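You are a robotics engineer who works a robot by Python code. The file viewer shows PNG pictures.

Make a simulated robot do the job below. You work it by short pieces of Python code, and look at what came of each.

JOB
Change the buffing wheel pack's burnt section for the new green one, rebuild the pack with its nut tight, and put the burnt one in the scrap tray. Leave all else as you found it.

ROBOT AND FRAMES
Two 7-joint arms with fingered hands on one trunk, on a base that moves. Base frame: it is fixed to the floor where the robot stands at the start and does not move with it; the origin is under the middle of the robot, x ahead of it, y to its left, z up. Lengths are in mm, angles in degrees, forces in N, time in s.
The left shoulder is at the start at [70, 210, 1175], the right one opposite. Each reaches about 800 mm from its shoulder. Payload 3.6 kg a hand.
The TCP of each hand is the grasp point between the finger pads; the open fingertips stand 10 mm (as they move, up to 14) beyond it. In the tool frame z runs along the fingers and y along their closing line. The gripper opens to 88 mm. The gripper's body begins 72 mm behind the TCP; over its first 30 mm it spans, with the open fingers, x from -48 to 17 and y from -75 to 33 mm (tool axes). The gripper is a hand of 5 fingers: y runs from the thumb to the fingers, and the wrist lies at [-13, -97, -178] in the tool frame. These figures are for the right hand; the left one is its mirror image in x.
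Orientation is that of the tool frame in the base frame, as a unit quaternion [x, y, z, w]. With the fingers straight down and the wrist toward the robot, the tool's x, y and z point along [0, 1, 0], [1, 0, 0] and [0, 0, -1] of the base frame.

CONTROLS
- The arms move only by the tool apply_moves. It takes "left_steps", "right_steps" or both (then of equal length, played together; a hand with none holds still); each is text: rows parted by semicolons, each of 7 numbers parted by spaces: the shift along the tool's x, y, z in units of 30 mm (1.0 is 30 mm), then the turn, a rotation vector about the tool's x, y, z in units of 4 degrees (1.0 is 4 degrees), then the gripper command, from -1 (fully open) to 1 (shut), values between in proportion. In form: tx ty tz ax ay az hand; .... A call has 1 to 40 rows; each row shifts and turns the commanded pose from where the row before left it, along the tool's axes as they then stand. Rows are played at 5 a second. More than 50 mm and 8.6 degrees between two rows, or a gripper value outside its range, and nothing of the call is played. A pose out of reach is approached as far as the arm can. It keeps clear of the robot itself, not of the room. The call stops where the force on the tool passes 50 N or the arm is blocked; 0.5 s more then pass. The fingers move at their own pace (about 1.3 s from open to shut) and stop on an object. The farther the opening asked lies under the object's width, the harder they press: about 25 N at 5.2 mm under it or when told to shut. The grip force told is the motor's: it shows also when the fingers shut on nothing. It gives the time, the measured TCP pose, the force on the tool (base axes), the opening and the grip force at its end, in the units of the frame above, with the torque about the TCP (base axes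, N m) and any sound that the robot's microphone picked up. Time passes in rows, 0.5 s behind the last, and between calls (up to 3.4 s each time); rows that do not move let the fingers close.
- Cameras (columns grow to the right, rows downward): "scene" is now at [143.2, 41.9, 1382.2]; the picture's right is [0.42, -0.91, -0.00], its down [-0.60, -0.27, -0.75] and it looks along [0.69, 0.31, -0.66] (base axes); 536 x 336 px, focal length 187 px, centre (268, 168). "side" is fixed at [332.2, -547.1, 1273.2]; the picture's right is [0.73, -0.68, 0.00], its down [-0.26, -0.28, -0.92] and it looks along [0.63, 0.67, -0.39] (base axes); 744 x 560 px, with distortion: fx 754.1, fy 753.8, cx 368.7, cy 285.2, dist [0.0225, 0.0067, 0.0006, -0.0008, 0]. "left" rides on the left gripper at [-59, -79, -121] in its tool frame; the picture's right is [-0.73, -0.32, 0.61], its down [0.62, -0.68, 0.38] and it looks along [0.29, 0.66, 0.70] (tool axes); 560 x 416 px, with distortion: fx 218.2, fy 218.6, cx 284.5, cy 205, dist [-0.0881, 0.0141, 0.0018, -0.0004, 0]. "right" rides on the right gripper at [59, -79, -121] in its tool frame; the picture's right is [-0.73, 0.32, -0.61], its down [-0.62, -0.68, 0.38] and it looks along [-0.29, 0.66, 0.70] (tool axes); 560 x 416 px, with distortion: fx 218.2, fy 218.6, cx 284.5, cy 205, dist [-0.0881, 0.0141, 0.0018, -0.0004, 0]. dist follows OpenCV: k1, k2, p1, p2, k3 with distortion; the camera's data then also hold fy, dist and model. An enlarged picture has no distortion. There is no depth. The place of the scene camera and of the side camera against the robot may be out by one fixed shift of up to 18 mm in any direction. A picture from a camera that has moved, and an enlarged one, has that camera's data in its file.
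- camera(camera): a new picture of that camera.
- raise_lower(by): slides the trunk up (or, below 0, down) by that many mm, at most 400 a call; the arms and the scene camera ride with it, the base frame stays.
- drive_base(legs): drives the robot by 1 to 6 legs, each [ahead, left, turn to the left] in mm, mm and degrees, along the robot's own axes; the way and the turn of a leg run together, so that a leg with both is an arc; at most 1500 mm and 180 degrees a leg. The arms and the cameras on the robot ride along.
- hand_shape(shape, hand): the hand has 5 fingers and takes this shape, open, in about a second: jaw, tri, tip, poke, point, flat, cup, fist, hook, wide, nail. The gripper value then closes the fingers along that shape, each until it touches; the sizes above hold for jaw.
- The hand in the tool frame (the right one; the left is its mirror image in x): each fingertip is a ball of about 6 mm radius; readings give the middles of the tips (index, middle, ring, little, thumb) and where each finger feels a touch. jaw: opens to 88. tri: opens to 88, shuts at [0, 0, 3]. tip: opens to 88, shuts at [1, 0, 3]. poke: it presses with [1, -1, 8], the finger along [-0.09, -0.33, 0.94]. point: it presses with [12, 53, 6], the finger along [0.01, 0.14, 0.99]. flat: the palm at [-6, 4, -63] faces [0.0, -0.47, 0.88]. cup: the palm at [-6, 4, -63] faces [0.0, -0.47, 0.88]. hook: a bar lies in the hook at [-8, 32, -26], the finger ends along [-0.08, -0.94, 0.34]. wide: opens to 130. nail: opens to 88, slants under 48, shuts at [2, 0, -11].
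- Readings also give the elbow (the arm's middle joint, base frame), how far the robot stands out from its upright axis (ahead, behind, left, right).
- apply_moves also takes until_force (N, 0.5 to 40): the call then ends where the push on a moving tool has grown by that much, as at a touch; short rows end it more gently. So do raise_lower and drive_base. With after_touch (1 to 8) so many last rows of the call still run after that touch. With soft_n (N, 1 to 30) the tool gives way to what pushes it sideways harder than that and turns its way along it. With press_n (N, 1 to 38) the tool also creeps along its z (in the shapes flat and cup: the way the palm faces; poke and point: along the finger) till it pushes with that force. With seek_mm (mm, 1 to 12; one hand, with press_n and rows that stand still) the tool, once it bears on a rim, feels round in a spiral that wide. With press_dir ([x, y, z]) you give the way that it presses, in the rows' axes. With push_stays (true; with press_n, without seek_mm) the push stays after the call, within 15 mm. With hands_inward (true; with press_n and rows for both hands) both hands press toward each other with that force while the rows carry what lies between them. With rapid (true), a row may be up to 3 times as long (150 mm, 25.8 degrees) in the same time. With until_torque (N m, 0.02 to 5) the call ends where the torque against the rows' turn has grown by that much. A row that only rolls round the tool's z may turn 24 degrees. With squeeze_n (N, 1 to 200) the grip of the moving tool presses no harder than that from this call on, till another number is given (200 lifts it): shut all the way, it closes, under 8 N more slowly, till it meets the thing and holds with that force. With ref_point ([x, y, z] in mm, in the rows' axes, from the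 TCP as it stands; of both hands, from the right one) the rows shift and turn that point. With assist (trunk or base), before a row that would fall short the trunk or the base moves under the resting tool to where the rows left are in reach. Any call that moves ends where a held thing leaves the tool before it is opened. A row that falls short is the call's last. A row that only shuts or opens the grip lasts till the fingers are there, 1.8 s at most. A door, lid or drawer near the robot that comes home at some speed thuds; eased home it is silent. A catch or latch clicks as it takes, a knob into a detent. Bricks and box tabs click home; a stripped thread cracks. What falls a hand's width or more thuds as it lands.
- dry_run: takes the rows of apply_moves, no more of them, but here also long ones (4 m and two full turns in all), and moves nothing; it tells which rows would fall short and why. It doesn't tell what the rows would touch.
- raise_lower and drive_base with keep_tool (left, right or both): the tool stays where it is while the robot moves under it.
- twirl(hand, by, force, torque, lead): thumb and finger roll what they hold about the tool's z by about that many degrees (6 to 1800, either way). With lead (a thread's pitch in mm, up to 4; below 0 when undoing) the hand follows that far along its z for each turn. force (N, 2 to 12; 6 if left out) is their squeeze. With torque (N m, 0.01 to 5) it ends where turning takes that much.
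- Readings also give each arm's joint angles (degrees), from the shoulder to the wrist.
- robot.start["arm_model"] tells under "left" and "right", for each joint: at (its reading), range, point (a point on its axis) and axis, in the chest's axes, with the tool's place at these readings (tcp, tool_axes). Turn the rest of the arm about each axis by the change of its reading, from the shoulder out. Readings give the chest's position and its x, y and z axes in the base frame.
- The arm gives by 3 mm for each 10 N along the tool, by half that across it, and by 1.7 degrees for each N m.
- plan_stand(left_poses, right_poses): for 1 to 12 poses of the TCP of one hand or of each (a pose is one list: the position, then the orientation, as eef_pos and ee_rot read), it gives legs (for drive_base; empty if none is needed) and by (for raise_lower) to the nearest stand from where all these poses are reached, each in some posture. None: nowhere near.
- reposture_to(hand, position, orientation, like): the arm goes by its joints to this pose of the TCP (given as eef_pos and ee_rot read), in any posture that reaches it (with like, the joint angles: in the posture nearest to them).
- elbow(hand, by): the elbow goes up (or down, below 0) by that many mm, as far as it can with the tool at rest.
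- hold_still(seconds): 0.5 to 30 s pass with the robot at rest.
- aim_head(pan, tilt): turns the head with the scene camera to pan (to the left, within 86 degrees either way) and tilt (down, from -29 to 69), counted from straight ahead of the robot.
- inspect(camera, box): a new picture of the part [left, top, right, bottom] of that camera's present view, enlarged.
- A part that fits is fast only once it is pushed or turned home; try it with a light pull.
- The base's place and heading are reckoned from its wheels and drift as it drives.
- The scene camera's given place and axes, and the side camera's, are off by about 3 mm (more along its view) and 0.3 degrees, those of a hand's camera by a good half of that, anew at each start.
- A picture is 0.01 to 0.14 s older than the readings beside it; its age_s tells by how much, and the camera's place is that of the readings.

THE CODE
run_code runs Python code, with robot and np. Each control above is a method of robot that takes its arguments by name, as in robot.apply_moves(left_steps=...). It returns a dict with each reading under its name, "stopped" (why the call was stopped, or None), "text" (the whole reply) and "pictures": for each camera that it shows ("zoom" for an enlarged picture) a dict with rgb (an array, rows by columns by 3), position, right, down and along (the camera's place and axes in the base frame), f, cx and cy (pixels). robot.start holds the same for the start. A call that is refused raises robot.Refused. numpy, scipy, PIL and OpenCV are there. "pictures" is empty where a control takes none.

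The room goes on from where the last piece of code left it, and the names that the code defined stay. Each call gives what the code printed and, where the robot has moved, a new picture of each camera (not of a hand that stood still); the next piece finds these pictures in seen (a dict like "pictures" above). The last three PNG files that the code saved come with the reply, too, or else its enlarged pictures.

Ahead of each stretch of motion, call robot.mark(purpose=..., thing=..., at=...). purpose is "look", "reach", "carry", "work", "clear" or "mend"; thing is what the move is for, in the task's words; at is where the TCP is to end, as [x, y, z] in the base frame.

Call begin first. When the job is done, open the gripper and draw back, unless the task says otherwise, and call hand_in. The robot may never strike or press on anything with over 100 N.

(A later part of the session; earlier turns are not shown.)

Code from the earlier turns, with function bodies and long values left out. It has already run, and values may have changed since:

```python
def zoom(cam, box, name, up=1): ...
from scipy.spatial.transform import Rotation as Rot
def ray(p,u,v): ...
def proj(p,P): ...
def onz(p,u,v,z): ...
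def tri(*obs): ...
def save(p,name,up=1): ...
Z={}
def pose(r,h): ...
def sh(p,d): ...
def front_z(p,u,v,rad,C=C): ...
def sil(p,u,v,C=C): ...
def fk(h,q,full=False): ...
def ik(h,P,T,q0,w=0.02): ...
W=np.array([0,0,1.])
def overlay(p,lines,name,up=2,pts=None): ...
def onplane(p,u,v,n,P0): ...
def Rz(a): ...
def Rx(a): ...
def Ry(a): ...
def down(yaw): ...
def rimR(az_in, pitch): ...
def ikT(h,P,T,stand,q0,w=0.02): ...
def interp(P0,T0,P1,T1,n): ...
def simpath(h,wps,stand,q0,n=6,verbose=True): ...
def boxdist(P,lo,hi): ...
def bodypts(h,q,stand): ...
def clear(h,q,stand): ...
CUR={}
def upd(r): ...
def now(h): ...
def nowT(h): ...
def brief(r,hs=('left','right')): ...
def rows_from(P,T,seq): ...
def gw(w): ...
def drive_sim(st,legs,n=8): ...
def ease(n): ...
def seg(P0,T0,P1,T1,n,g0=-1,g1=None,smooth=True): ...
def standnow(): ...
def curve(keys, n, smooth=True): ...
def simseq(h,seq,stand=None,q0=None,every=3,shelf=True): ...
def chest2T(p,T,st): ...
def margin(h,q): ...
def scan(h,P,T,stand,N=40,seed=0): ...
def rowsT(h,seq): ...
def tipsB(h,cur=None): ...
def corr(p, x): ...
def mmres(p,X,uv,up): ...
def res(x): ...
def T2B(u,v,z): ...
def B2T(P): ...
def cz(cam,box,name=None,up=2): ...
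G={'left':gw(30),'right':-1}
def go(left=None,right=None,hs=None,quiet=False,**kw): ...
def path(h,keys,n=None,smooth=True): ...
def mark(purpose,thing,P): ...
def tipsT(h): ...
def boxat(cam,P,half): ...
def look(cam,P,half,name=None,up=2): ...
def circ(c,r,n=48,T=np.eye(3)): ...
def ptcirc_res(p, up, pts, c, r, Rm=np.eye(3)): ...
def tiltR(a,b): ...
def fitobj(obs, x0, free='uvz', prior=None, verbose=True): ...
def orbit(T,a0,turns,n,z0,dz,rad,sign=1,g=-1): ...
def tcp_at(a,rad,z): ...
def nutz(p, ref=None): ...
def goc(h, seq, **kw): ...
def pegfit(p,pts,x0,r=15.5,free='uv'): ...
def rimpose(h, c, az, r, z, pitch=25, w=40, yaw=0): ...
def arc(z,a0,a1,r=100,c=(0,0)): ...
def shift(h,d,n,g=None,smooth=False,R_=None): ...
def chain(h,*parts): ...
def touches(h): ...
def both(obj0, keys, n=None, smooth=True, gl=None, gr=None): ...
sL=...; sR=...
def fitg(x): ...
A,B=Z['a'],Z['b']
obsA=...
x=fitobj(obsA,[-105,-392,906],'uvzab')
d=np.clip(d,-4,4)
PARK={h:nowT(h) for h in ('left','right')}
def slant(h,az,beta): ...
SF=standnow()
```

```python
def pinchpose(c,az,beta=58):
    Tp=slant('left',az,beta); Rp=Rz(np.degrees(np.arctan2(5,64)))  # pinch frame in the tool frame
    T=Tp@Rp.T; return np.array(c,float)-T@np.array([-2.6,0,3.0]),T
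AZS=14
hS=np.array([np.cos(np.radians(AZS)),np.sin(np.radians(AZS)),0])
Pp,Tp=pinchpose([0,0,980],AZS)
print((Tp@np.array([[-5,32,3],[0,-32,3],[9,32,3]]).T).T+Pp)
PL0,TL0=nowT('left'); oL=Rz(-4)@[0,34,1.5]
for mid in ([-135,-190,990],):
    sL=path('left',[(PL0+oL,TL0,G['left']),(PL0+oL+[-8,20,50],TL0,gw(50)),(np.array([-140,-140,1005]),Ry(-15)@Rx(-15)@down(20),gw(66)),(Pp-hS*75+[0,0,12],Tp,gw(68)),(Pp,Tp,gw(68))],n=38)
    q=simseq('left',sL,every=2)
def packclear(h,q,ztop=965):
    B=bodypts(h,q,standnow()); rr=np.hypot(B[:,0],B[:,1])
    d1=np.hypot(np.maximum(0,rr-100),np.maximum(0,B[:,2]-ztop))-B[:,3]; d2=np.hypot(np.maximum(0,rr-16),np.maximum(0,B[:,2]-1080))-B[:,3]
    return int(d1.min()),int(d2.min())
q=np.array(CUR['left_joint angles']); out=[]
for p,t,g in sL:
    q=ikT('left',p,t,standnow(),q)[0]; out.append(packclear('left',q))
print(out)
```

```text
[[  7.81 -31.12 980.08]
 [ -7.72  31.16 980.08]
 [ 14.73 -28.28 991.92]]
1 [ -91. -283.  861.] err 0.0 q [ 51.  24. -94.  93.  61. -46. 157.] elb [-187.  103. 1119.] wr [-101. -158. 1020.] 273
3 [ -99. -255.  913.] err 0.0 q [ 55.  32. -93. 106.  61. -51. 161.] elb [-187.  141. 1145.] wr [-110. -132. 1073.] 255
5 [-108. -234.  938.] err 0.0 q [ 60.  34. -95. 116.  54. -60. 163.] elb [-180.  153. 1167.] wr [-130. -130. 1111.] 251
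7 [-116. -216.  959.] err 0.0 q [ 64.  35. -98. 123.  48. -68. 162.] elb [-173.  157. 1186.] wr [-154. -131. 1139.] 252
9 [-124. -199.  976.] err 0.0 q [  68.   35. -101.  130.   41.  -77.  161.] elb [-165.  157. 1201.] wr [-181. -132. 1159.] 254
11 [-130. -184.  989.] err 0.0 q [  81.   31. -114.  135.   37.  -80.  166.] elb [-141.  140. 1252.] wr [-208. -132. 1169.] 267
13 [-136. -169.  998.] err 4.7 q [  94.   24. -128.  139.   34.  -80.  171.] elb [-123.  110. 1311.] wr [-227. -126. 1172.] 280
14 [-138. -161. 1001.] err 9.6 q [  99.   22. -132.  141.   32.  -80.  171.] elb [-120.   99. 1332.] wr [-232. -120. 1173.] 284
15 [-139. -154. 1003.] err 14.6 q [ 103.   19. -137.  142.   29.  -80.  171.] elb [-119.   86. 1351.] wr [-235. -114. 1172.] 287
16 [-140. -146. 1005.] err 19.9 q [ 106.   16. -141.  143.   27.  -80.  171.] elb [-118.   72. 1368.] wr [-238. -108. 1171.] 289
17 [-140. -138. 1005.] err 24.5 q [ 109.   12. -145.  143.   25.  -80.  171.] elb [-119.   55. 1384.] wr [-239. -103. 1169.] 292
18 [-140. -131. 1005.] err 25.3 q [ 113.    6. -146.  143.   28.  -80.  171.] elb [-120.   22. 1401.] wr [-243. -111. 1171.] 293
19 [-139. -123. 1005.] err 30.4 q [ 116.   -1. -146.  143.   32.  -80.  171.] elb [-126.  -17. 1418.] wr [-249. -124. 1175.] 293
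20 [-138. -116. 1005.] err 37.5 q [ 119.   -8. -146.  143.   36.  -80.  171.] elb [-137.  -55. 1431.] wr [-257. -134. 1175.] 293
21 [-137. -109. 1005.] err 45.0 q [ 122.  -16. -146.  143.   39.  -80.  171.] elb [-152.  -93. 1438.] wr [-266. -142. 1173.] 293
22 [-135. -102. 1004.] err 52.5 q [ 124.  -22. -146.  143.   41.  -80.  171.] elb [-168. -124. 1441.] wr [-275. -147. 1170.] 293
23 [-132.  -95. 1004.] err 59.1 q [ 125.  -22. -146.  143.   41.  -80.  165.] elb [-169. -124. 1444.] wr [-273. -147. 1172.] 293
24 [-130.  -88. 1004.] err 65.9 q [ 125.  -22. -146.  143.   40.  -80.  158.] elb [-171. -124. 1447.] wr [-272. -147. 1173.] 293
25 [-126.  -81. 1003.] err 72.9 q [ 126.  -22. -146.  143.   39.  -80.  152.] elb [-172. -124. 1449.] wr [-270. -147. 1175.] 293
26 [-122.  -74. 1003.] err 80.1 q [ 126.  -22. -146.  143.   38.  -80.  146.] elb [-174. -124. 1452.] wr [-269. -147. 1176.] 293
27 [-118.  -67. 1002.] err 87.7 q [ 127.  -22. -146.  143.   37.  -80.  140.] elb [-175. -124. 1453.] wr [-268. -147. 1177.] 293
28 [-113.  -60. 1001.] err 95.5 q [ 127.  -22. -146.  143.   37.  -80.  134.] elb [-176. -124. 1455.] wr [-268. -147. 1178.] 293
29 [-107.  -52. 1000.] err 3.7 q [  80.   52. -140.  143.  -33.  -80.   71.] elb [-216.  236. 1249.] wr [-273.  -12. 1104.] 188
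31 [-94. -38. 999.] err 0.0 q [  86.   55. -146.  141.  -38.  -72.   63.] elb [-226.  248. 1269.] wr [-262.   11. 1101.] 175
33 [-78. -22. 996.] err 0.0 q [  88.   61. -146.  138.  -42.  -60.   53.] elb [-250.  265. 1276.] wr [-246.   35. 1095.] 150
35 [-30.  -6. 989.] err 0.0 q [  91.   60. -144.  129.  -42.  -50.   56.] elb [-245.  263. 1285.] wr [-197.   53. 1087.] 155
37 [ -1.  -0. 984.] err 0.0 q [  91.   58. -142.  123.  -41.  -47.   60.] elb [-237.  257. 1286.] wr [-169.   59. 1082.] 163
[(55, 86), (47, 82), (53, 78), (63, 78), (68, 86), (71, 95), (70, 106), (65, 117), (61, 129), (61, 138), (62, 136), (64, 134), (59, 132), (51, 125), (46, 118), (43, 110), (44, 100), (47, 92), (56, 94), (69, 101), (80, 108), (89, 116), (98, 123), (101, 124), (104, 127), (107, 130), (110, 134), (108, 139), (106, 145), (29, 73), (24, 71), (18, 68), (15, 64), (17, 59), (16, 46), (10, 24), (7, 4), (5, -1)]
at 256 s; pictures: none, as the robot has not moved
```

```python
from scipy.interpolate import PchipInterpolator
def fkT(h,q,stand=None):
    u0,v0,hd,zc=stand or standnow(); P,T=fk(h,q); return Rz(hd)@(P+[3.3,0,0])+[u0,v0,zc],Rz(hd)@T
def jpath(h,qs,gs,n=None,P_start=None):
    qs=np.array(qs,float); L=[0]
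    for a,b in zip(qs[:-1],qs[1:]):
        ps=[fkT(h,a+(b-a)*s) for s in np.linspace(0,1,9)]
        L.append(L[-1]+sum(max(np.linalg.norm(p1[0]-p0[0])/40,np.degrees(Rot.from_matrix(p1[1]@p0[1].T).magnitude())/7) for p0,p1 in zip(ps[:-1],ps[1:]))+0.3)
    L=np.array(L); n=n or int(np.ceil(L[-1]*1.15))+2
    s=np.linspace(0,1,n+1)[1:]; a=min(0.25,2.5/n); v=1/(1-a)
    s=np.where(s<a,v*s*s/(2*a),np.where(s>1-a,1-v*(1-s)**2/(2*a),v*(s-a/2)))
    f=PchipInterpolator(L,qs); out=[]; Q=[]
    for x in s*L[-1]:
        q=f(x); P,T=fkT(h,q); out.append((P,T,float(np.interp(x,L,gs)))); Q.append(q)
    return out,np.array(Q)
def worldclear(h,q,ztop=965,stack=True):
    B=bodypts(h,q,standnow()); a,b=packclear(h,q,ztop)
    rr=np.hypot(B[:,0]+107,B[:,1]+390); c=(np.hypot(np.maximum(0,rr-100),np.maximum(0,B[:,2]-887))-B[:,3]).min() if stack else 999
    t=(boxdist(B[:,:3],[-188,-650,760],[380,560,822])-B[:,3]).min()
    return a,b,int(c),int(t),min(clear(h,q,standnow()).values())
SF=standnow()
print('pregrasp'); o=scan('left',Pp-hS*60+[0,0,8],Tp,SF,N=30)
print('grasp'); o=scan('left',Pp,Tp,SF,N=30)
print('seat'); o=scan('left',*pinchpose([-109,-227,822],AZS),SF,N=30)
```

```text
pregrasp
   [-25.  20.  -1. 134.  35. -41. -83.] elb [-506.  108. 1031.] m 10 190
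   [-23.  34.  -8. 134.  23. -34. -62.] elb [-488.  173. 1058.] m 10 124
   [-17.  52. -22. 134.  -1. -30. -25.] elb [-443.  241. 1109.] m 10 57
   [ -2.  64. -42. 134. -20. -33.   3.] elb [-397.  273. 1155.] m 10 33
   [ 15.  70. -62. 134. -29. -36.  18.] elb [-365.  284. 1184.] m 10 43
   [ -21.  -13.   15.  134. -137.   64.   63.] elb [-491.  -55. 1014.] m 10 293
   [ -24.    6.    5.  134. -139.   50.   81.] elb [-510.   42. 1015.] m 10 256
grasp
   [-13.  21.  -2. 123.  39. -42. -85.] elb [-449.  113. 1019.] m 21 184
   [-11.  38. -13. 123.  29. -32. -61.] elb [-430.  188. 1058.] m 21 110
   [ -3.  53. -28. 123.   8. -27. -28.] elb [-396.  241. 1108.] m 21 63
   [  3.  58. -37. 123.  -1. -26. -14.] elb [-380.  256. 1129.] m 21 57
   [ 13.  63. -50. 123. -13. -27.   3.] elb [-358.  269. 1156.] m 21 59
   [ 31.  67. -71. 123. -24. -30.  20.] elb [-331.  278. 1188.] m 21 73
   [  91.   58. -142.  123.  -41.  -46.   60.] elb [-237.  258. 1286.] m 5 163
   [ -10.   -8.   15.  123. -138.   62.   66.] elb [-436.  -28. 1000.] m 15 293
   [ -12.    5.    7.  123. -137.   53.   78.] elb [-449.   37. 1001.] m 21 260
   [ -13.   17.    0.  123. -139.   45.   91.] elb [-451.   96. 1014.] m 21 201
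   [  -9.   43.  -17.  123. -157.   30.  129.] elb [-420.  208. 1073.] m 7 91
seat
   [-11.  13. -51.  97. -60. -27.   0.] elb [-452.   53. 1004.] m 36 244
   [-20.   4. -38.  97. -53. -17. -19.] elb [-493.   11. 1008.] m 27 287
   [  4.  21. -71.  97. -58. -42.  16.] elb [-381.   91. 1011.] m 39 212
   [-23.  -1. -32.  97. -39. -11. -39.] elb [-511.  -16. 1014.] m 22 293
   [-27.  -8. -24.  97.   1.  -8. -86.] elb [-526.  -50. 1024.] m 15 293
   [ -28.  -10.  -22.   97.   16.   -9. -104.] elb [-530.  -62. 1028.] m 13 293
   [ -29.  -13.  -20.   97.   31.  -10. -122.] elb [-533.  -75. 1033.] m 10 293
   [  38.   20. -113.   97.  -44.  -68.   41.] elb [-239.   86. 1064.] m 13 270
   [-24.  -2. -31.  97. 145.  11. 136.] elb [-513.  -21. 1015.] m 19 293
   [  21.   24.  -92.   97.  128.   56. -152.] elb [-310.  102. 1032.] m 20 225
at 256 s; pictures: none, as the robot has not moved
```

```python
qc=np.array(CUR['left_joint angles']); 
qo=ikT('left',PL0+oL,TL0,SF,qc)[0]; qu=ikT('left',PL0+oL+[-10,30,75],TL0,SF,qo)[0]
qp=ikT('left',Pp-hS*65+[0,0,14],Tp,SF,[35,70,-85,134,-36,-41,30])[0]; qg=ikT('left',Pp+[0,0,2],Tp,SF,qp)[0]
print(qo,qu,qp,qg,sep='\n')
sJ,Q=jpath('left',[qo,qu,qp,qg],[G['left'],gw(50),gw(68),gw(68)])
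print(len(sJ))
for (p,t,g),q in list(zip(sJ,Q))[::2]: print(np.round(p),t[:,2],worldclear('left',q))
sL=seg(PL0,TL0,PL0+oL,TL0,4,G['left'],smooth=False)+sJ
PR0,TR0=nowT('right'); sR=seg(PR0,TR0,PR0+Rz(-4)@[0,-36,1.5],TR0,4,G['right'],smooth=False)
sR2=sR+[sR[-1]]*(len(sL)-4)
q=simseq('left',sL,every=6)
print(robot.dry_run(left_steps=rowsT('left',sL[:40]),right_steps=rowsT('right',sR2[:40]))['text'])
```

```text
[ 50.8   24.96 -94.44  94.2   61.35 -45.4  156.47]
[ 56.53  34.19 -91.75 110.67  63.33 -52.54 161.93]
[ 36.31  72.61 -85.22 135.9  -33.22 -41.12  27.24]
[ 41.95  68.52 -83.48 123.79 -27.7  -32.09  27.41]
41
[ -91. -274.  867.] [-0.05 -0.91 -0.4 ] (48, 79, 16, -9, 269)
[ -97. -257.  919.] [-0.05 -0.91 -0.4 ] (65, 76, 42, 42, 256)
[-101. -237.  940.] [-0.04 -0.91 -0.4 ] (61, 81, 62, 63, 241)
[-102. -218.  946.] [-0.05 -0.91 -0.41] (50, 81, 82, 69, 227)
[-103. -199.  948.] [-0.07 -0.9  -0.43] (39, 86, 102, 74, 211)
[-104. -179.  949.] [-0.11 -0.87 -0.48] (27, 87, 121, 74, 195)
[-105. -160.  947.] [-0.14 -0.82 -0.55] (8, 87, 138, 75, 179)
[-105. -140.  944.] [-0.17 -0.75 -0.64] (-7, 76, 151, 77, 162)
[-104. -119.  941.] [-0.17 -0.64 -0.75] (-22, 61, 168, 84, 146)
[-103.  -98.  939.] [-0.12 -0.5  -0.85] (-23, 50, 190, 94, 130)
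[-99. -78. 938.] [-0.04 -0.35 -0.94] (-13, 39, 205, 106, 116)
[-94. -59. 940.] [ 0.08 -0.19 -0.98] (-9, 27, 217, 101, 103)
[-89. -42. 945.] [ 0.23 -0.04 -0.97] (-9, 21, 226, 102, 92)
[-83. -29. 953.] [ 0.38  0.09 -0.92] (-9, 21, 235, 108, 82)
[-77. -19. 962.] [ 0.52  0.17 -0.83] (-4, 24, 241, 118, 74)
[-73. -13. 973.] [ 0.64  0.22 -0.73] (-7, 30, 245, 131, 68)
[-69. -11. 983.] [ 0.73  0.24 -0.64] (1, 36, 248, 144, 63)
[-67. -11. 991.] [ 0.79  0.23 -0.57] (12, 43, 248, 155, 60)
[-65. -15. 997.] [ 0.82  0.21 -0.53] (19, 48, 247, 162, 59)
[-29.  -8. 990.] [ 0.82  0.2  -0.53] (11, 24, 257, 154, 73)
[ -1.  -0. 986.] [ 0.82  0.21 -0.53] (7, -1, 268, 150, 84)
5 [ -93. -268.  888.] err 0.0 q [ 53.  28. -93. 100.  62. -48. 159.] elb [-186.  124. 1133.] wr [-102. -143. 1048.] 264
11 [-103. -208.  947.] err 0.0 q [ 58.  42. -93. 117.  60. -51. 158.] elb [-204.  189. 1172.] wr [-123.  -84. 1107.] 222
17 [-105. -150.  946.] err 0.0 q [ 60.  52. -99. 125.  42. -48. 138.] elb [-231.  229. 1198.] wr [-151.  -38. 1109.] 182
23 [-101.  -88.  938.] err 0.0 q [  64.   60. -108.  130.   14.  -48.  110.] elb [-255.  256. 1220.] wr [-183.   -2. 1103.] 149
29 [-86. -35. 948.] err 0.0 q [  69.   65. -118.  133.  -13.  -50.   79.] elb [-274.  272. 1237.] wr [-211.   23. 1097.] 125
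35 [-71. -11. 978.] err 0.0 q [  73.   68. -126.  135.  -32.  -52.   52.] elb [-286.  280. 1248.] wr [-230.   38. 1094.] 111
41 [-58. -15. 997.] err 0.0 q [  75.   68. -127.  135.  -39.  -48.   43.] elb [-288.  282. 1254.] wr [-226.   44. 1095.] 109
44 [ -1.  -0. 986.] err 0.0 q [  77.   65. -124.  124.  -38.  -40.   49.] elb [-269.  273. 1256.] wr [-169.   59. 1084.] 130
every row is in reach
left fingertips at the last pose, as now bent (base frame): [[718.0, -167.0, 989.0], [725.0, -167.0, 1001.0], [732.0, -166.0, 1014.0], [729.0, -167.0, 1030.0], [716.0, -114.0, 989.0]]
right fingertips at the last pose, as now bent (base frame): [[564.0, -615.0, 835.0], [550.0, -611.0, 835.0], [536.0, -610.0, 835.0], [521.0, -615.0, 836.0], [564.0, -592.0, 886.0]]
at 256 s; pictures: scene, side
```

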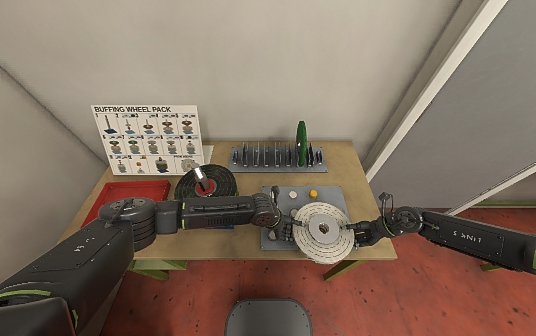

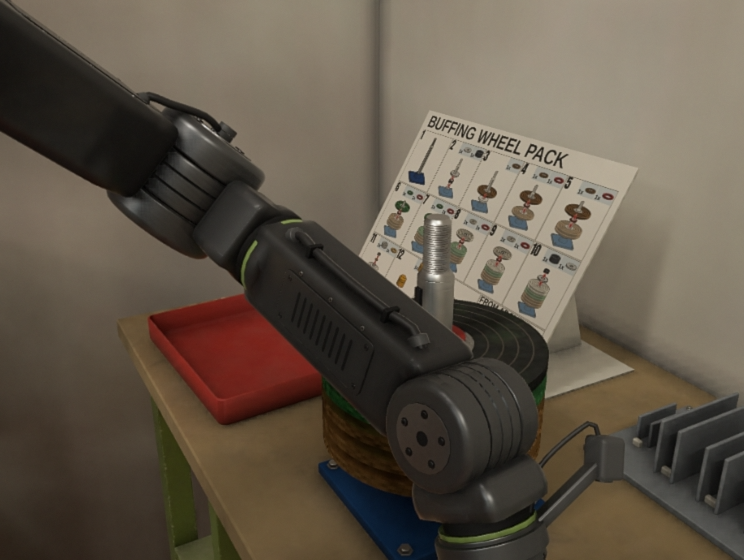

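```python
mark('clear','upper white sections',list(PL0+oL))
r=go(left=seg(PL0,TL0,PL0+oL,TL0,5,G['left']),right=seg(PR0,TR0,PR0+Rz(-4)@[0,-36,1.5],TR0,5,G['right']))
qo=np.array(CUR['left_joint angles'])
sJ,Q=jpath('left',[qo,qu,qp,qg],[G['left'],gw(50),gw(68),gw(68)],n=38)
n=len(sJ); ii=np.arange(n)
bz=np.interp(ii,[0,3,14,24,33,35],[0,0,62,58,4,0]); bu=np.interp(ii,[0,3,14,24,33],[0,0,-12,-12,0])
from scipy.ndimage import gaussian_filter1d
bz=gaussian_filter1d(bz,1.5,mode='nearest'); bu=gaussian_filter1d(bu,1.5,mode='nearest'); bz-=bz[-1]
Pend=Pp+[0,0,2]; err=Pend-sJ[-1][0]
sL=[(p+[bu[i],0,bz[i]]+err*i/(n-1),t,g) for i,(p,t,g) in enumerate(sJ)]
q=qo.copy()
for i,(p,t,g) in enumerate(sL):
    q,e1,e2,_=ikT('left',p,t,standnow(),q)
    if i%2: print(i,np.round(p),round(e1,1),np.round(q),worldclear('left',q))
print(robot.dry_run(left_steps=rowsT('left',sL))['text'])
```

```text
t 256.9 stopped: None
left T [ -92.8 -275.2  861. ] z [-0.05 -0.91 -0.4 ] y [ 0.06  0.4  -0.91] F [-0.31  0.44  0.  ] M [-0.01 -0.    0.01] w 41.7 gf 0.0
   q [50.2, 25.7, -93.9, 95.2, 60.3, -45.7, 156.8] elb [-193.  110. 1122.]
right T [-109.  -501.7  861. ] z [ 0.08  0.91 -0.41] y [ 0.   -0.41 -0.91] F [ 0.58  0.14 -0.1 ] M [ 0.01 -0.01  0.  ] w 41.9 gf 0.1
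   q [42.1, 74.1, -87.8, 96.2, -72.0, 36.6, -86.0] elb [-333. -701. 1222.]
  > left joints allow a turn about the tool's z of: [90.0, -100.0]
  > right joints allow a turn about the tool's z of: [60.0, -30.0]
1 [ -94. -265.  892.] 0.0 [ 53.  29. -93. 101.  62. -49. 159.] (58, 77, 34, 15, 261)
3 [-102. -244.  941.] 0.0 [ 56.  35. -91. 112.  63. -53. 162.] (66, 82, 55, 64, 245)
5 [-105. -224.  956.] 0.0 [ 57.  39. -91. 117.  62. -54. 161.] (59, 86, 78, 79, 231)
7 [-108. -203.  970.] 0.0 [ 59.  44. -91. 122.  60. -54. 158.] (52, 94, 102, 95, 215)
9 [-111. -183.  982.] 0.0 [ 61.  48. -92. 126.  55. -54. 152.] (36, 98, 127, 107, 199)
11 [-114. -162.  992.] 0.0 [ 63.  53. -94. 130.  50. -54. 143.] (26, 96, 151, 119, 184)
13 [-117. -140.  999.] 0.0 [ 66.  57. -97. 134.  43. -55. 133.] (25, 84, 174, 132, 168)
15 [-117. -118. 1001.] 0.0 [  68.   60. -100.  137.   36.  -55.  122.] (6, 70, 195, 145, 153)
17 [-115.  -95.  999.] 0.0 [  69.   63. -103.  139.   26.  -54.  109.] (14, 59, 212, 157, 138)
19 [-110.  -73.  998.] 0.0 [  71.   66. -107.  141.   17.  -54.   96.] (25, 45, 227, 164, 124)
21 [-105.  -53. 1000.] 0.0 [  72.   69. -110.  143.    8.  -54.   83.] (33, 35, 240, 159, 111)
23 [ -98.  -36. 1005.] 2.2 [  72.   71. -113.  143.   -1.  -53.   70.] (35, 29, 250, 159, 100)
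25 [ -90.  -23. 1008.] 1.8 [  71.   72. -114.  143.  -10.  -52.   59.] (27, 29, 256, 162, 91)
27 [ -82.  -15. 1009.] 0.0 [  71.   73. -117.  142.  -19.  -51.   50.] (25, 34, 259, 166, 87)
29 [ -76.  -11. 1008.] 0.0 [  70.   72. -119.  141.  -27.  -50.   43.] (26, 38, 258, 169, 87)
31 [ -70.  -11. 1006.] 0.0 [  70.   72. -120.  139.  -33.  -49.   40.] (26, 43, 254, 169, 90)
33 [ -66.  -14. 1003.] 0.0 [  69.   71. -121.  137.  -37.  -48.   39.] (24, 48, 250, 167, 93)
35 [-32.  -8. 991.] 0.0 [  70.   68. -119.  130.  -37.  -43.   42.] (13, 27, 256, 156, 108)
37 [ -1.  -0. 986.] 0.0 [  71.   66. -117.  124.  -36.  -38.   45.] (7, -1, 268, 150, 120)
every row is in reach
left fingertips at the last pose, as now bent (base frame): [[785.0, -172.0, 981.0], [792.0, -171.0, 993.0], [798.0, -170.0, 1007.0], [795.0, -171.0, 1023.0], [785.0, -118.0, 982.0]]
at 257 s; pictures: scene, right, left, side
```

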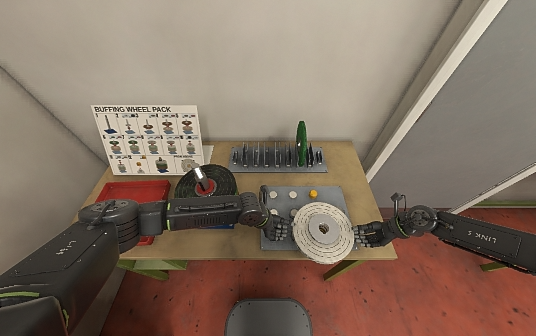

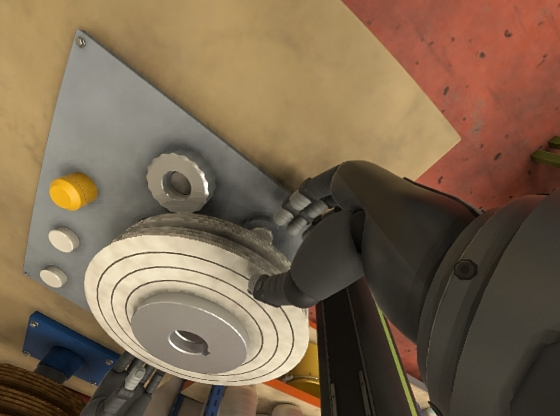

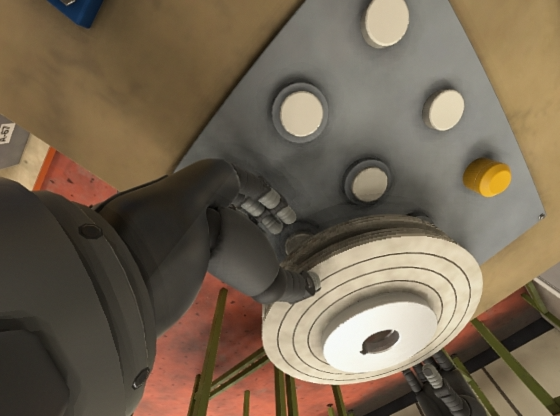

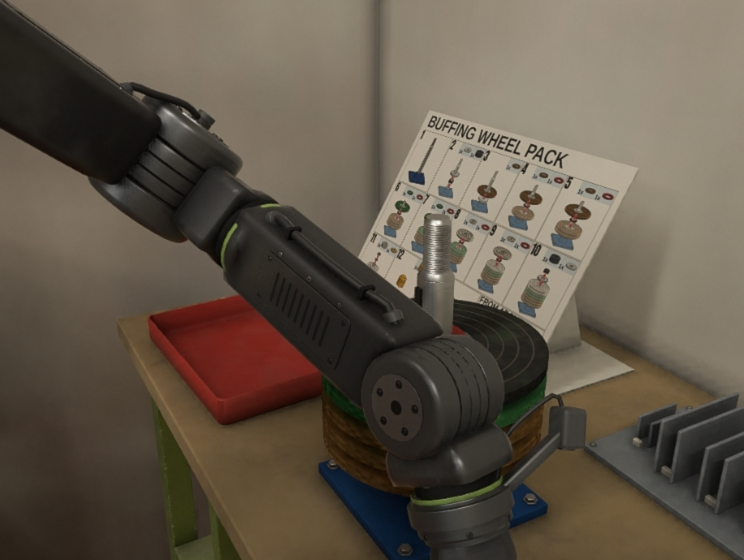

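```python
b2=gaussian_filter1d(np.interp(ii,[0,7,13,17,22],[0,0,16,14,0]),1.2,mode='nearest')
sL2=[(p+[0,0,b2[i]],t,g) for i,(p,t,g) in enumerate(sL)][:35]
sL2+=[(Pp-hS*28+[0,0,5],Tp,gw(68)),(Pp-hS*18+[0,0,3],Tp,gw(68))]
mark('reach','red spacer on the burnt section',Pp+[0,0,-9])
r=go(left=sL2); print(r['left_fingertips']); print(tipsT('left'))
Z['a']=cz('side',[330,230,560,400],'a.png',1.5); Z['b']=look('left',[0,0,975],70,'b.png'); Z['c']=look('scene',[-20,0,990],35,'c.png')
```

```text
Traceback (most recent call last):
  File "code80", line 6, in <module>
    r=go(left=sL2); print(r['left_fingertips']); print(tipsT('left'))
  File "code30", line 9, in go
    r=upd(robot.apply_moves(**a,**kw))
          ~~~~~~~~~~~~~~~~~^^^^^^^^^^
Refused: row 16 steps farther than a row can; nothing moved
at 257 s; pictures: scene, side
```

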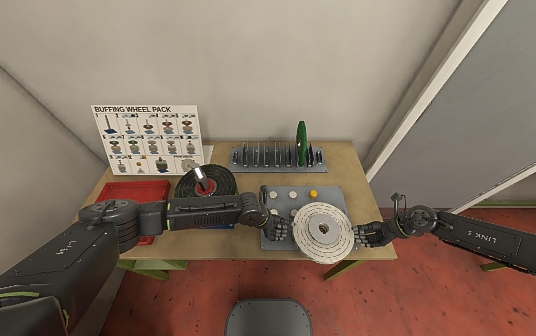

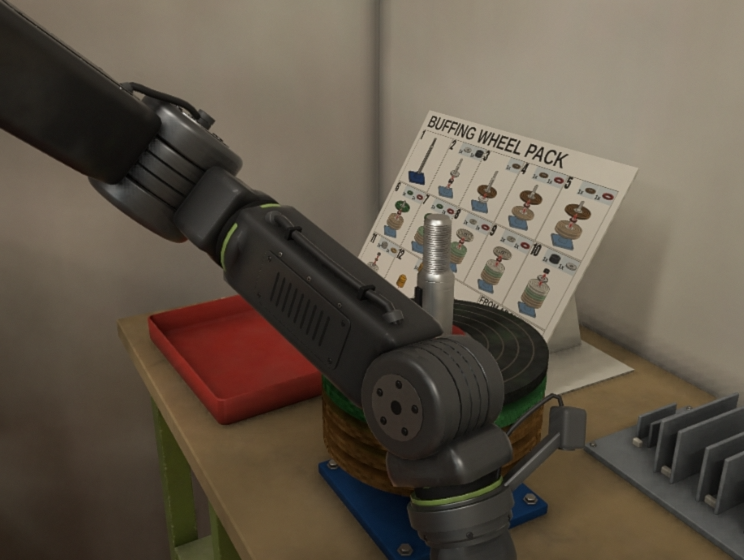

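```python
def resample(h,seq,mm=42,deg=8.0,nmax=40):
    from scipy.spatial.transform import Slerp
    P,T=nowT(h); keys=[(P,T,G[h])]+list(seq)
    Ps=np.array([k[0] for k in keys]); Rs=Rot.from_matrix([k[1] for k in keys]); Gs=[k[2] for k in keys]
    dl=np.maximum(np.linalg.norm(np.diff(Ps,axis=0),axis=1)/mm,np.degrees((Rs[1:]*Rs[:-1].inv()).magnitude())/deg)
    dl=np.maximum(dl,np.minimum(1,dl*1.0+0.35)); L=np.r_[0,np.cumsum(dl)]; n=int(np.ceil(L[-1]))
    assert n<=nmax,n
    sl=Slerp(L,Rs); xs=np.linspace(0,L[-1],n+1)[1:]; xs[-1]=L[-1]
    return [(np.array([np.interp(x,L,Ps[:,k]) for k in range(3)]),sl(x).as_matrix(),float(np.interp(x,L,Gs))) for x in xs]
sL3=resample('left',sL2,deg=8.3); print(len(sL3))
r=go(left=sL3); print(r['left_fingertips']); print(tipsT('left'))
Z['a']=cz('side',[330,230,560,400],'a.png',1.5); Z['b']=look('left',[0,0,975],70,'b.png'); Z['c']=look('scene',[-20,0,990],35,'c.png')
```

```text
35
t 265.3 stopped: None
left T [-20.1  -6.  986.6] z [ 0.82  0.21 -0.53] y [ 0.29 -0.95  0.07] F [-0.14  0.17 -0.4 ] M [-0.    0.02 -0.01] w 67.2 gf 0.1
   q [73.0, 66.8, -121.5, 127.4, -38.0, -42.9, 45.4] elb [-281.  276. 1250.]
  > left joints allow a turn about the tool's z of: [150.0, -170.0]
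[[-5.9, 39.0, 2.3], [9.0, 38.3, 2.6], [22.9, 39.9, 0.6], [34.8, 38.9, -11.9], [-0.8, -40.0, 3.7]]
[[  -9.8   -43.95  983.13]
 [  -2.47  -40.09  995.54]
 [   3.13  -39.12 1008.48]
 [  -1.64  -38.3  1025.08]
 [ -28.94   32.85  981.16]]
at 265 s; pictures: scene, left, side, a.png, b.png, c.png
```

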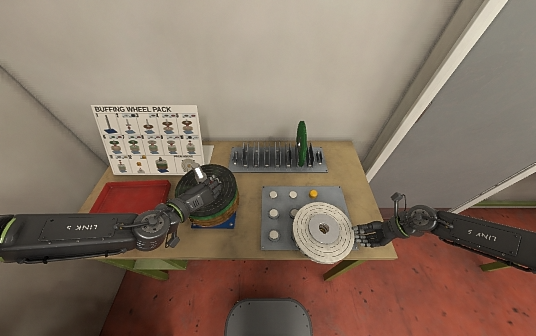

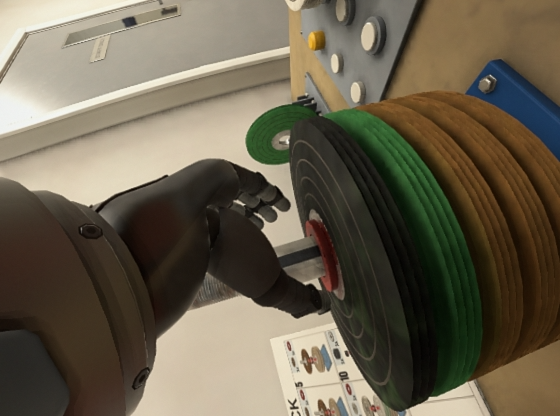

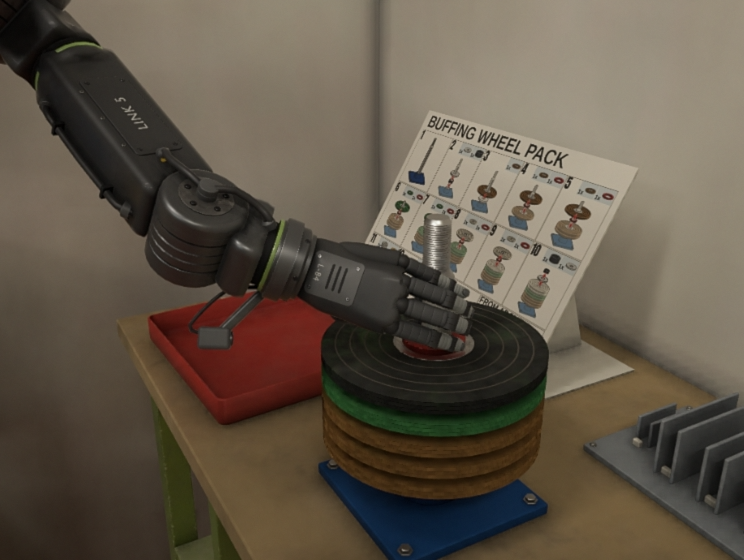

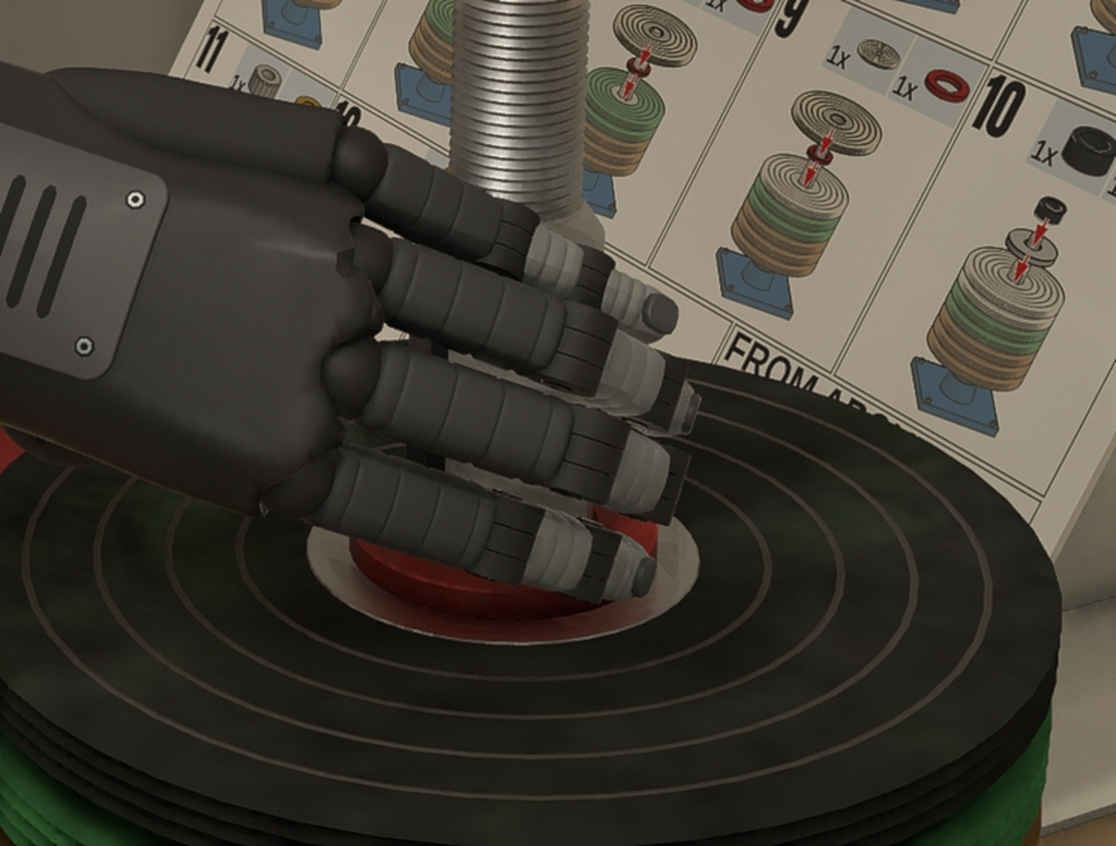

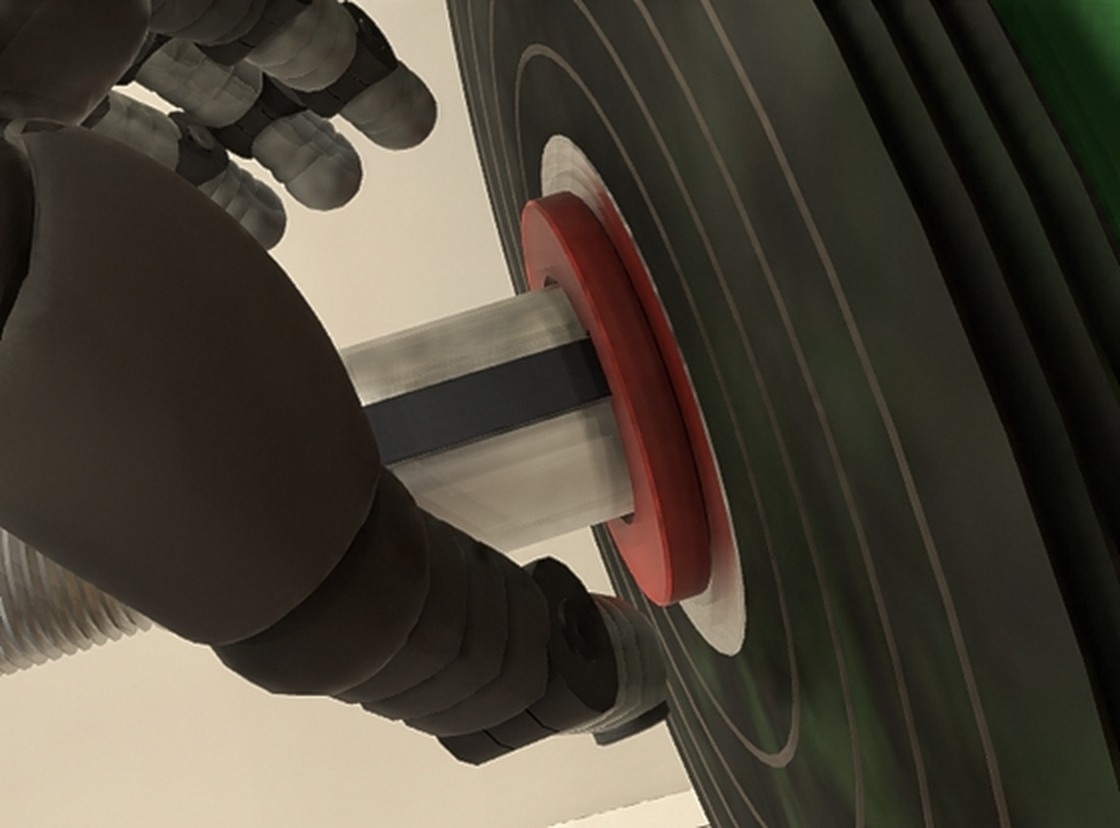

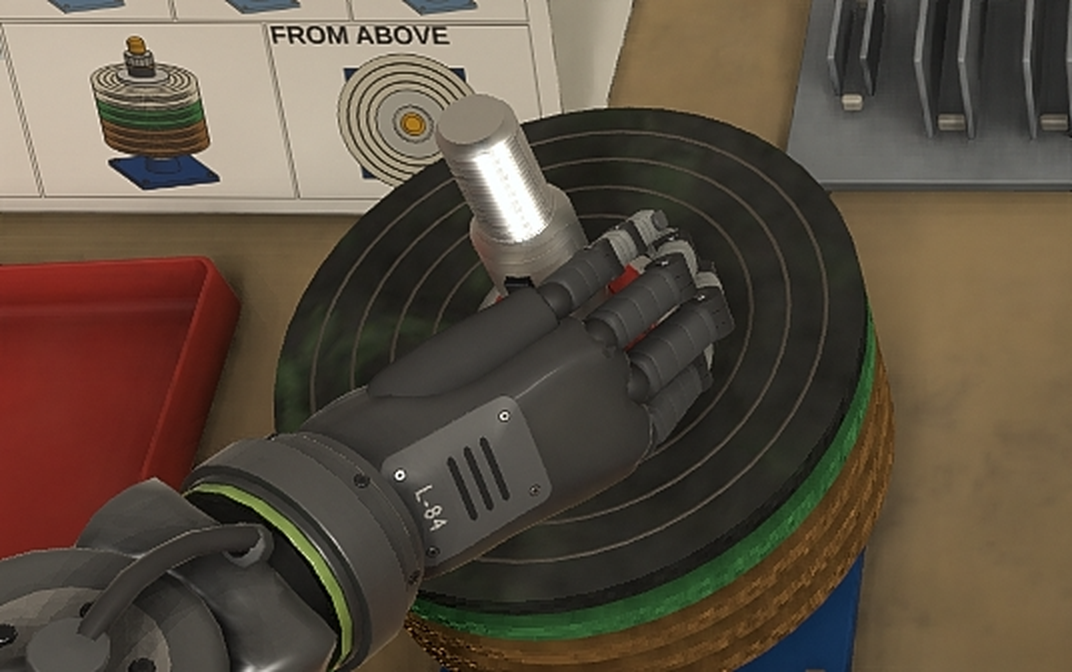

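```python
P,T=nowT('left'); t=tipsT('left'); mid=(t[0]+t[4])/2; print('mid',mid)
adv=np.array([0,0,970.8])-mid
for nm,a,b,rad in [('lit MCP',(358,152),(555,297),7),('lit PIP',(513,240),(610,255),7),('ulnar',(325,135),(535,305),9),('lit tip',(650,312),(648,222),6)]:
    X,e=tri((Z['a'],a[0]/1.5,a[1]/1.5),(Z['c'],b[0]/2,b[1]/2)); X=B2T(X); Y=X+adv
    print(nm,X,e,'tool',T.T@(X-P),'after',Y,'gap',np.hypot(Y[0],Y[1])-rad-(16 if Y[2]<1035 else 12))
Bp=Z['b']
x=fitobj([(Bp,2,[(522,230),(535,200),(545,330),(590,490),(630,570),(665,604)],26,6),(Bp,2,[(572,193),(620,260),(665,370),(700,500),(709,570)],26,0)],[0,0,964.2],'uvz')
```

```text
mid [-19.37  -5.55 982.15]
lit MCP [ -51.17  -30.3  1061.27] [1.0, 1.0] tool [ 42.93  19.52 -70.08] after [ -31.8   -24.75 1049.92] gap 21.292980592551665
lit PIP [ -24.28  -36.17 1042.96] [1.4, 1.4] tool [ 39.33  31.6  -39.53] after [  -4.92  -30.62 1031.62] gap 8.010870822082179
ulnar [ -55.06  -26.11 1063.42] [0.8, 0.8] tool [ 43.72  14.55 -73.54] after [ -35.69  -20.56 1052.07] gap 20.18882342627058
lit tip [   1.22  -39.35 1025.63] [0.8, 0.8] tool [ 36.44  40.77 -10.07] after [  20.58  -33.8  1014.29] gap 17.576445821326857
fit [ -7.75   2.14 965.71   0.     0.  ] rms 0.56
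at 265 s; pictures: none, as the robot has not moved
```

```python
P,T=nowT('left'); Tq=Rot.from_rotvec(hS*np.radians(1.2)).as_matrix()@T
print('tips dz',(Tq@np.array(CUR['left_fingertips'])[[0,4]].T).T[:,2])
d=np.array([0.0,0,975.5])-mid
seq=seg(P,T,P+d,Tq,4,gw(68),gw(64))+seg(P+d,Tq,P+d+[0,0,-8],Tq,4,gw(64),gw(64),False)
r=go(left=seq,until_force=2.5); print(r['left_fingertips']); print(tipsT('left'))
Z['b']=look('left',[0,0,975],60,'b.png')
```

```text
tips dz [-4.29 -4.6 ]
t 267.8 stopped: stopped in row 8 (left hand): the force on the tool changed by as much as was asked; the commanded pose now lies on the row's line, as far along as the tool got
left T [  0.8  -0.5 973.9] z [ 0.82  0.22 -0.53] y [ 0.28 -0.96  0.05] F [0.61 0.46 0.9 ] M [ 0.01 -0.01 -0.02] w 64.0 gf 0.1
   q [71.9, 65.0, -120.0, 122.2, -38.7, -39.8, 47.0] elb [-271.  272. 1244.]
  > left_touch: [[-8.4, 40.8, 9.6], -, -, -, [-3.7, -40.3, 7.7]]
  > left joints allow a turn about the tool's z of: [150.0, -170.0]
  > stopped in row 8 (left hand): the force on the tool changed by as much as was asked; the commanded pose now lies on the row's line, as far along as the tool got
[[-5.0, 38.1, 2.7], [9.4, 38.6, 2.8], [23.2, 38.2, -0.4], [35.7, 39.4, -12.2], [0.2, -39.4, 2.9]]
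[[  11.41  -37.37  970.19]
 [  18.72  -35.08  982.39]
 [  22.77  -32.74  995.77]
 [  19.55  -34.04 1012.65]
 [  -7.84   37.88  970.52]]
at 268 s; pictures: scene, left, side, b.png
```

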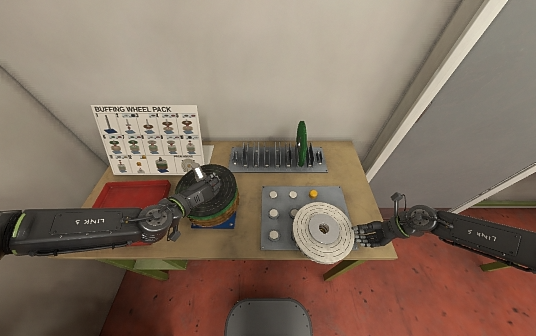

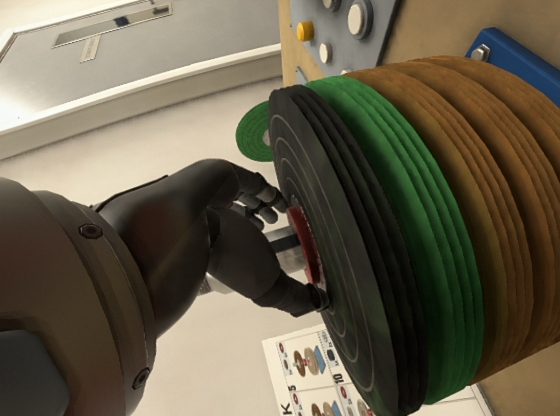

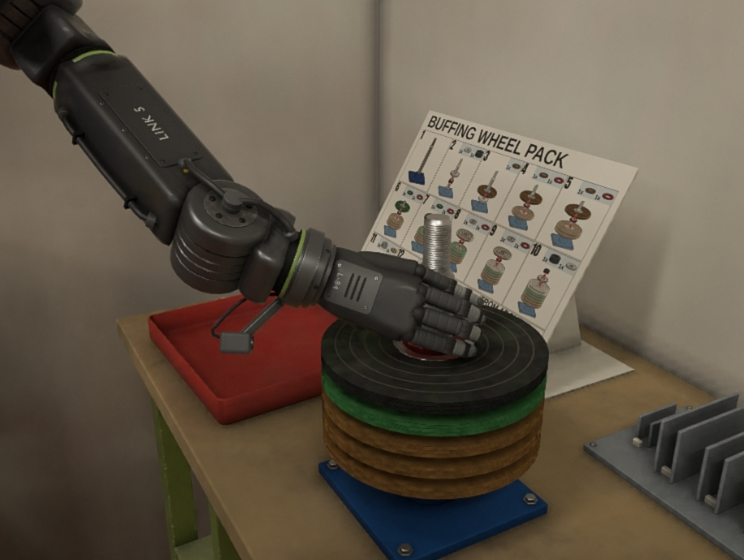

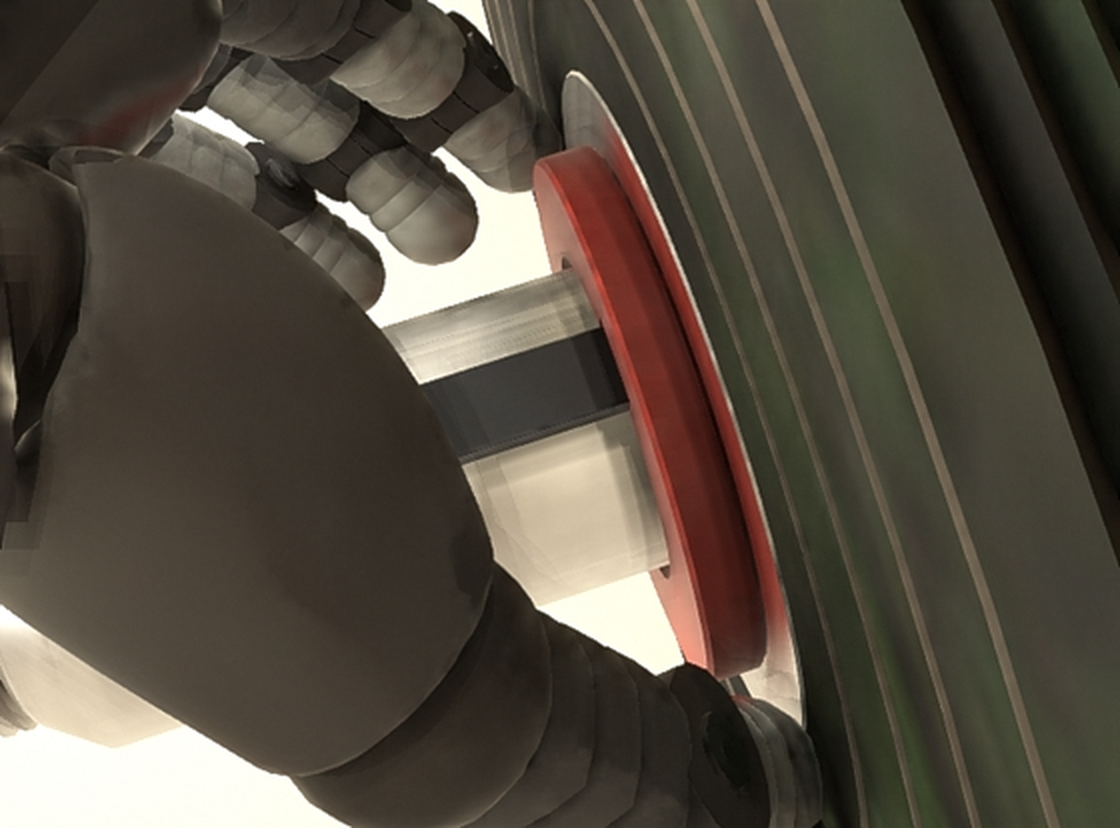

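```python
P,T=nowT('left'); P1=P+[-1.2,0,-1.0]
r=go(left=[(P1,T,gw(58)),(P1,T,gw(42))],squeeze_n=8); print(r['left_fingertips']); print(tipsT('left'))
Z['a']=look('left',[0,0,975],60,'a.png')
SPGRIP=nowT('left')
mark('carry','red spacer off the spindle to its seat',[-109,-227,824])
r=go(left=shift('left',[0,0,14],5),until_force=5); print(r['left_fingertips']); print(tipsT('left'))
Z['b']=look('left',[0,0,985],60,'b.png')
```

```text
t 268.9 stopped: None
left T [ -1.6   0.6 973.5] z [ 0.82  0.21 -0.53] y [ 0.28 -0.96  0.05] F [-1.28  1.44  4.3 ] M [-0.05 -0.07  0.02] w 48.5 gf 7.5
   q [71.8, 65.1, -120.0, 122.3, -38.9, -40.0, 47.0] elb [-274.  272. 1244.]
  > left_touch: [[-6.3, 31.5, 8.0], -, -, -, [-0.2, -26.8, 3.7]]
  > left joints allow a turn about the tool's z of: [150.0, -170.0]
[[-4.0, 32.1, 2.8], [8.7, 29.5, 2.8], [23.0, 26.5, -0.5], [35.1, 28.6, -10.1], [0.9, -30.5, 2.1]]
[[   7.86  -30.26  970.37]
 [  13.37  -25.31  981.01]
 [  16.83  -20.38  994.72]
 [  15.47  -22.1  1010.15]
 [  -8.09   30.46  971.51]]
t 269.6 stopped: stopped in row 1 (left hand): the force on the tool changed by as much as was asked; the commanded pose now lies on the row's line, as far along as the tool got
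left T [ -2.5  -1.3 974.5] z [ 0.82  0.22 -0.53] y [ 0.29 -0.96  0.05] F [-2.11 -0.21  2.8 ] M [-0.06 -0.01 -0.01] w 37.4 gf 5.9
   q [71.9, 65.1, -120.0, 122.5, -38.4, -39.9, 46.5] elb [-274.  272. 1244.]
  > left_touch: [[-4.9, 28.0, 6.2], -, -, -, [0.4, -28.6, 8.7]]
  > left joints allow a turn about the tool's z of: [150.0, -170.0]
  > stopped in row 1 (left hand): the force on the tool changed by as much as was asked; the commanded pose now lies on the row's line, as far along as the tool got
[[-4.8, 28.3, 3.9], [8.8, 23.3, 3.3], [22.9, 20.3, 0.3], [35.5, 22.3, -9.6], [0.9, -24.1, 2.3]]
[[   6.49  -28.47  969.8 ]
 [  11.25  -21.21  981.42]
 [  14.87  -16.29  994.81]
 [  13.5   -17.94 1010.82]
 [  -7.02   22.41  972.84]]
at 270 s; pictures: scene, left, side, a.png, b.png
```

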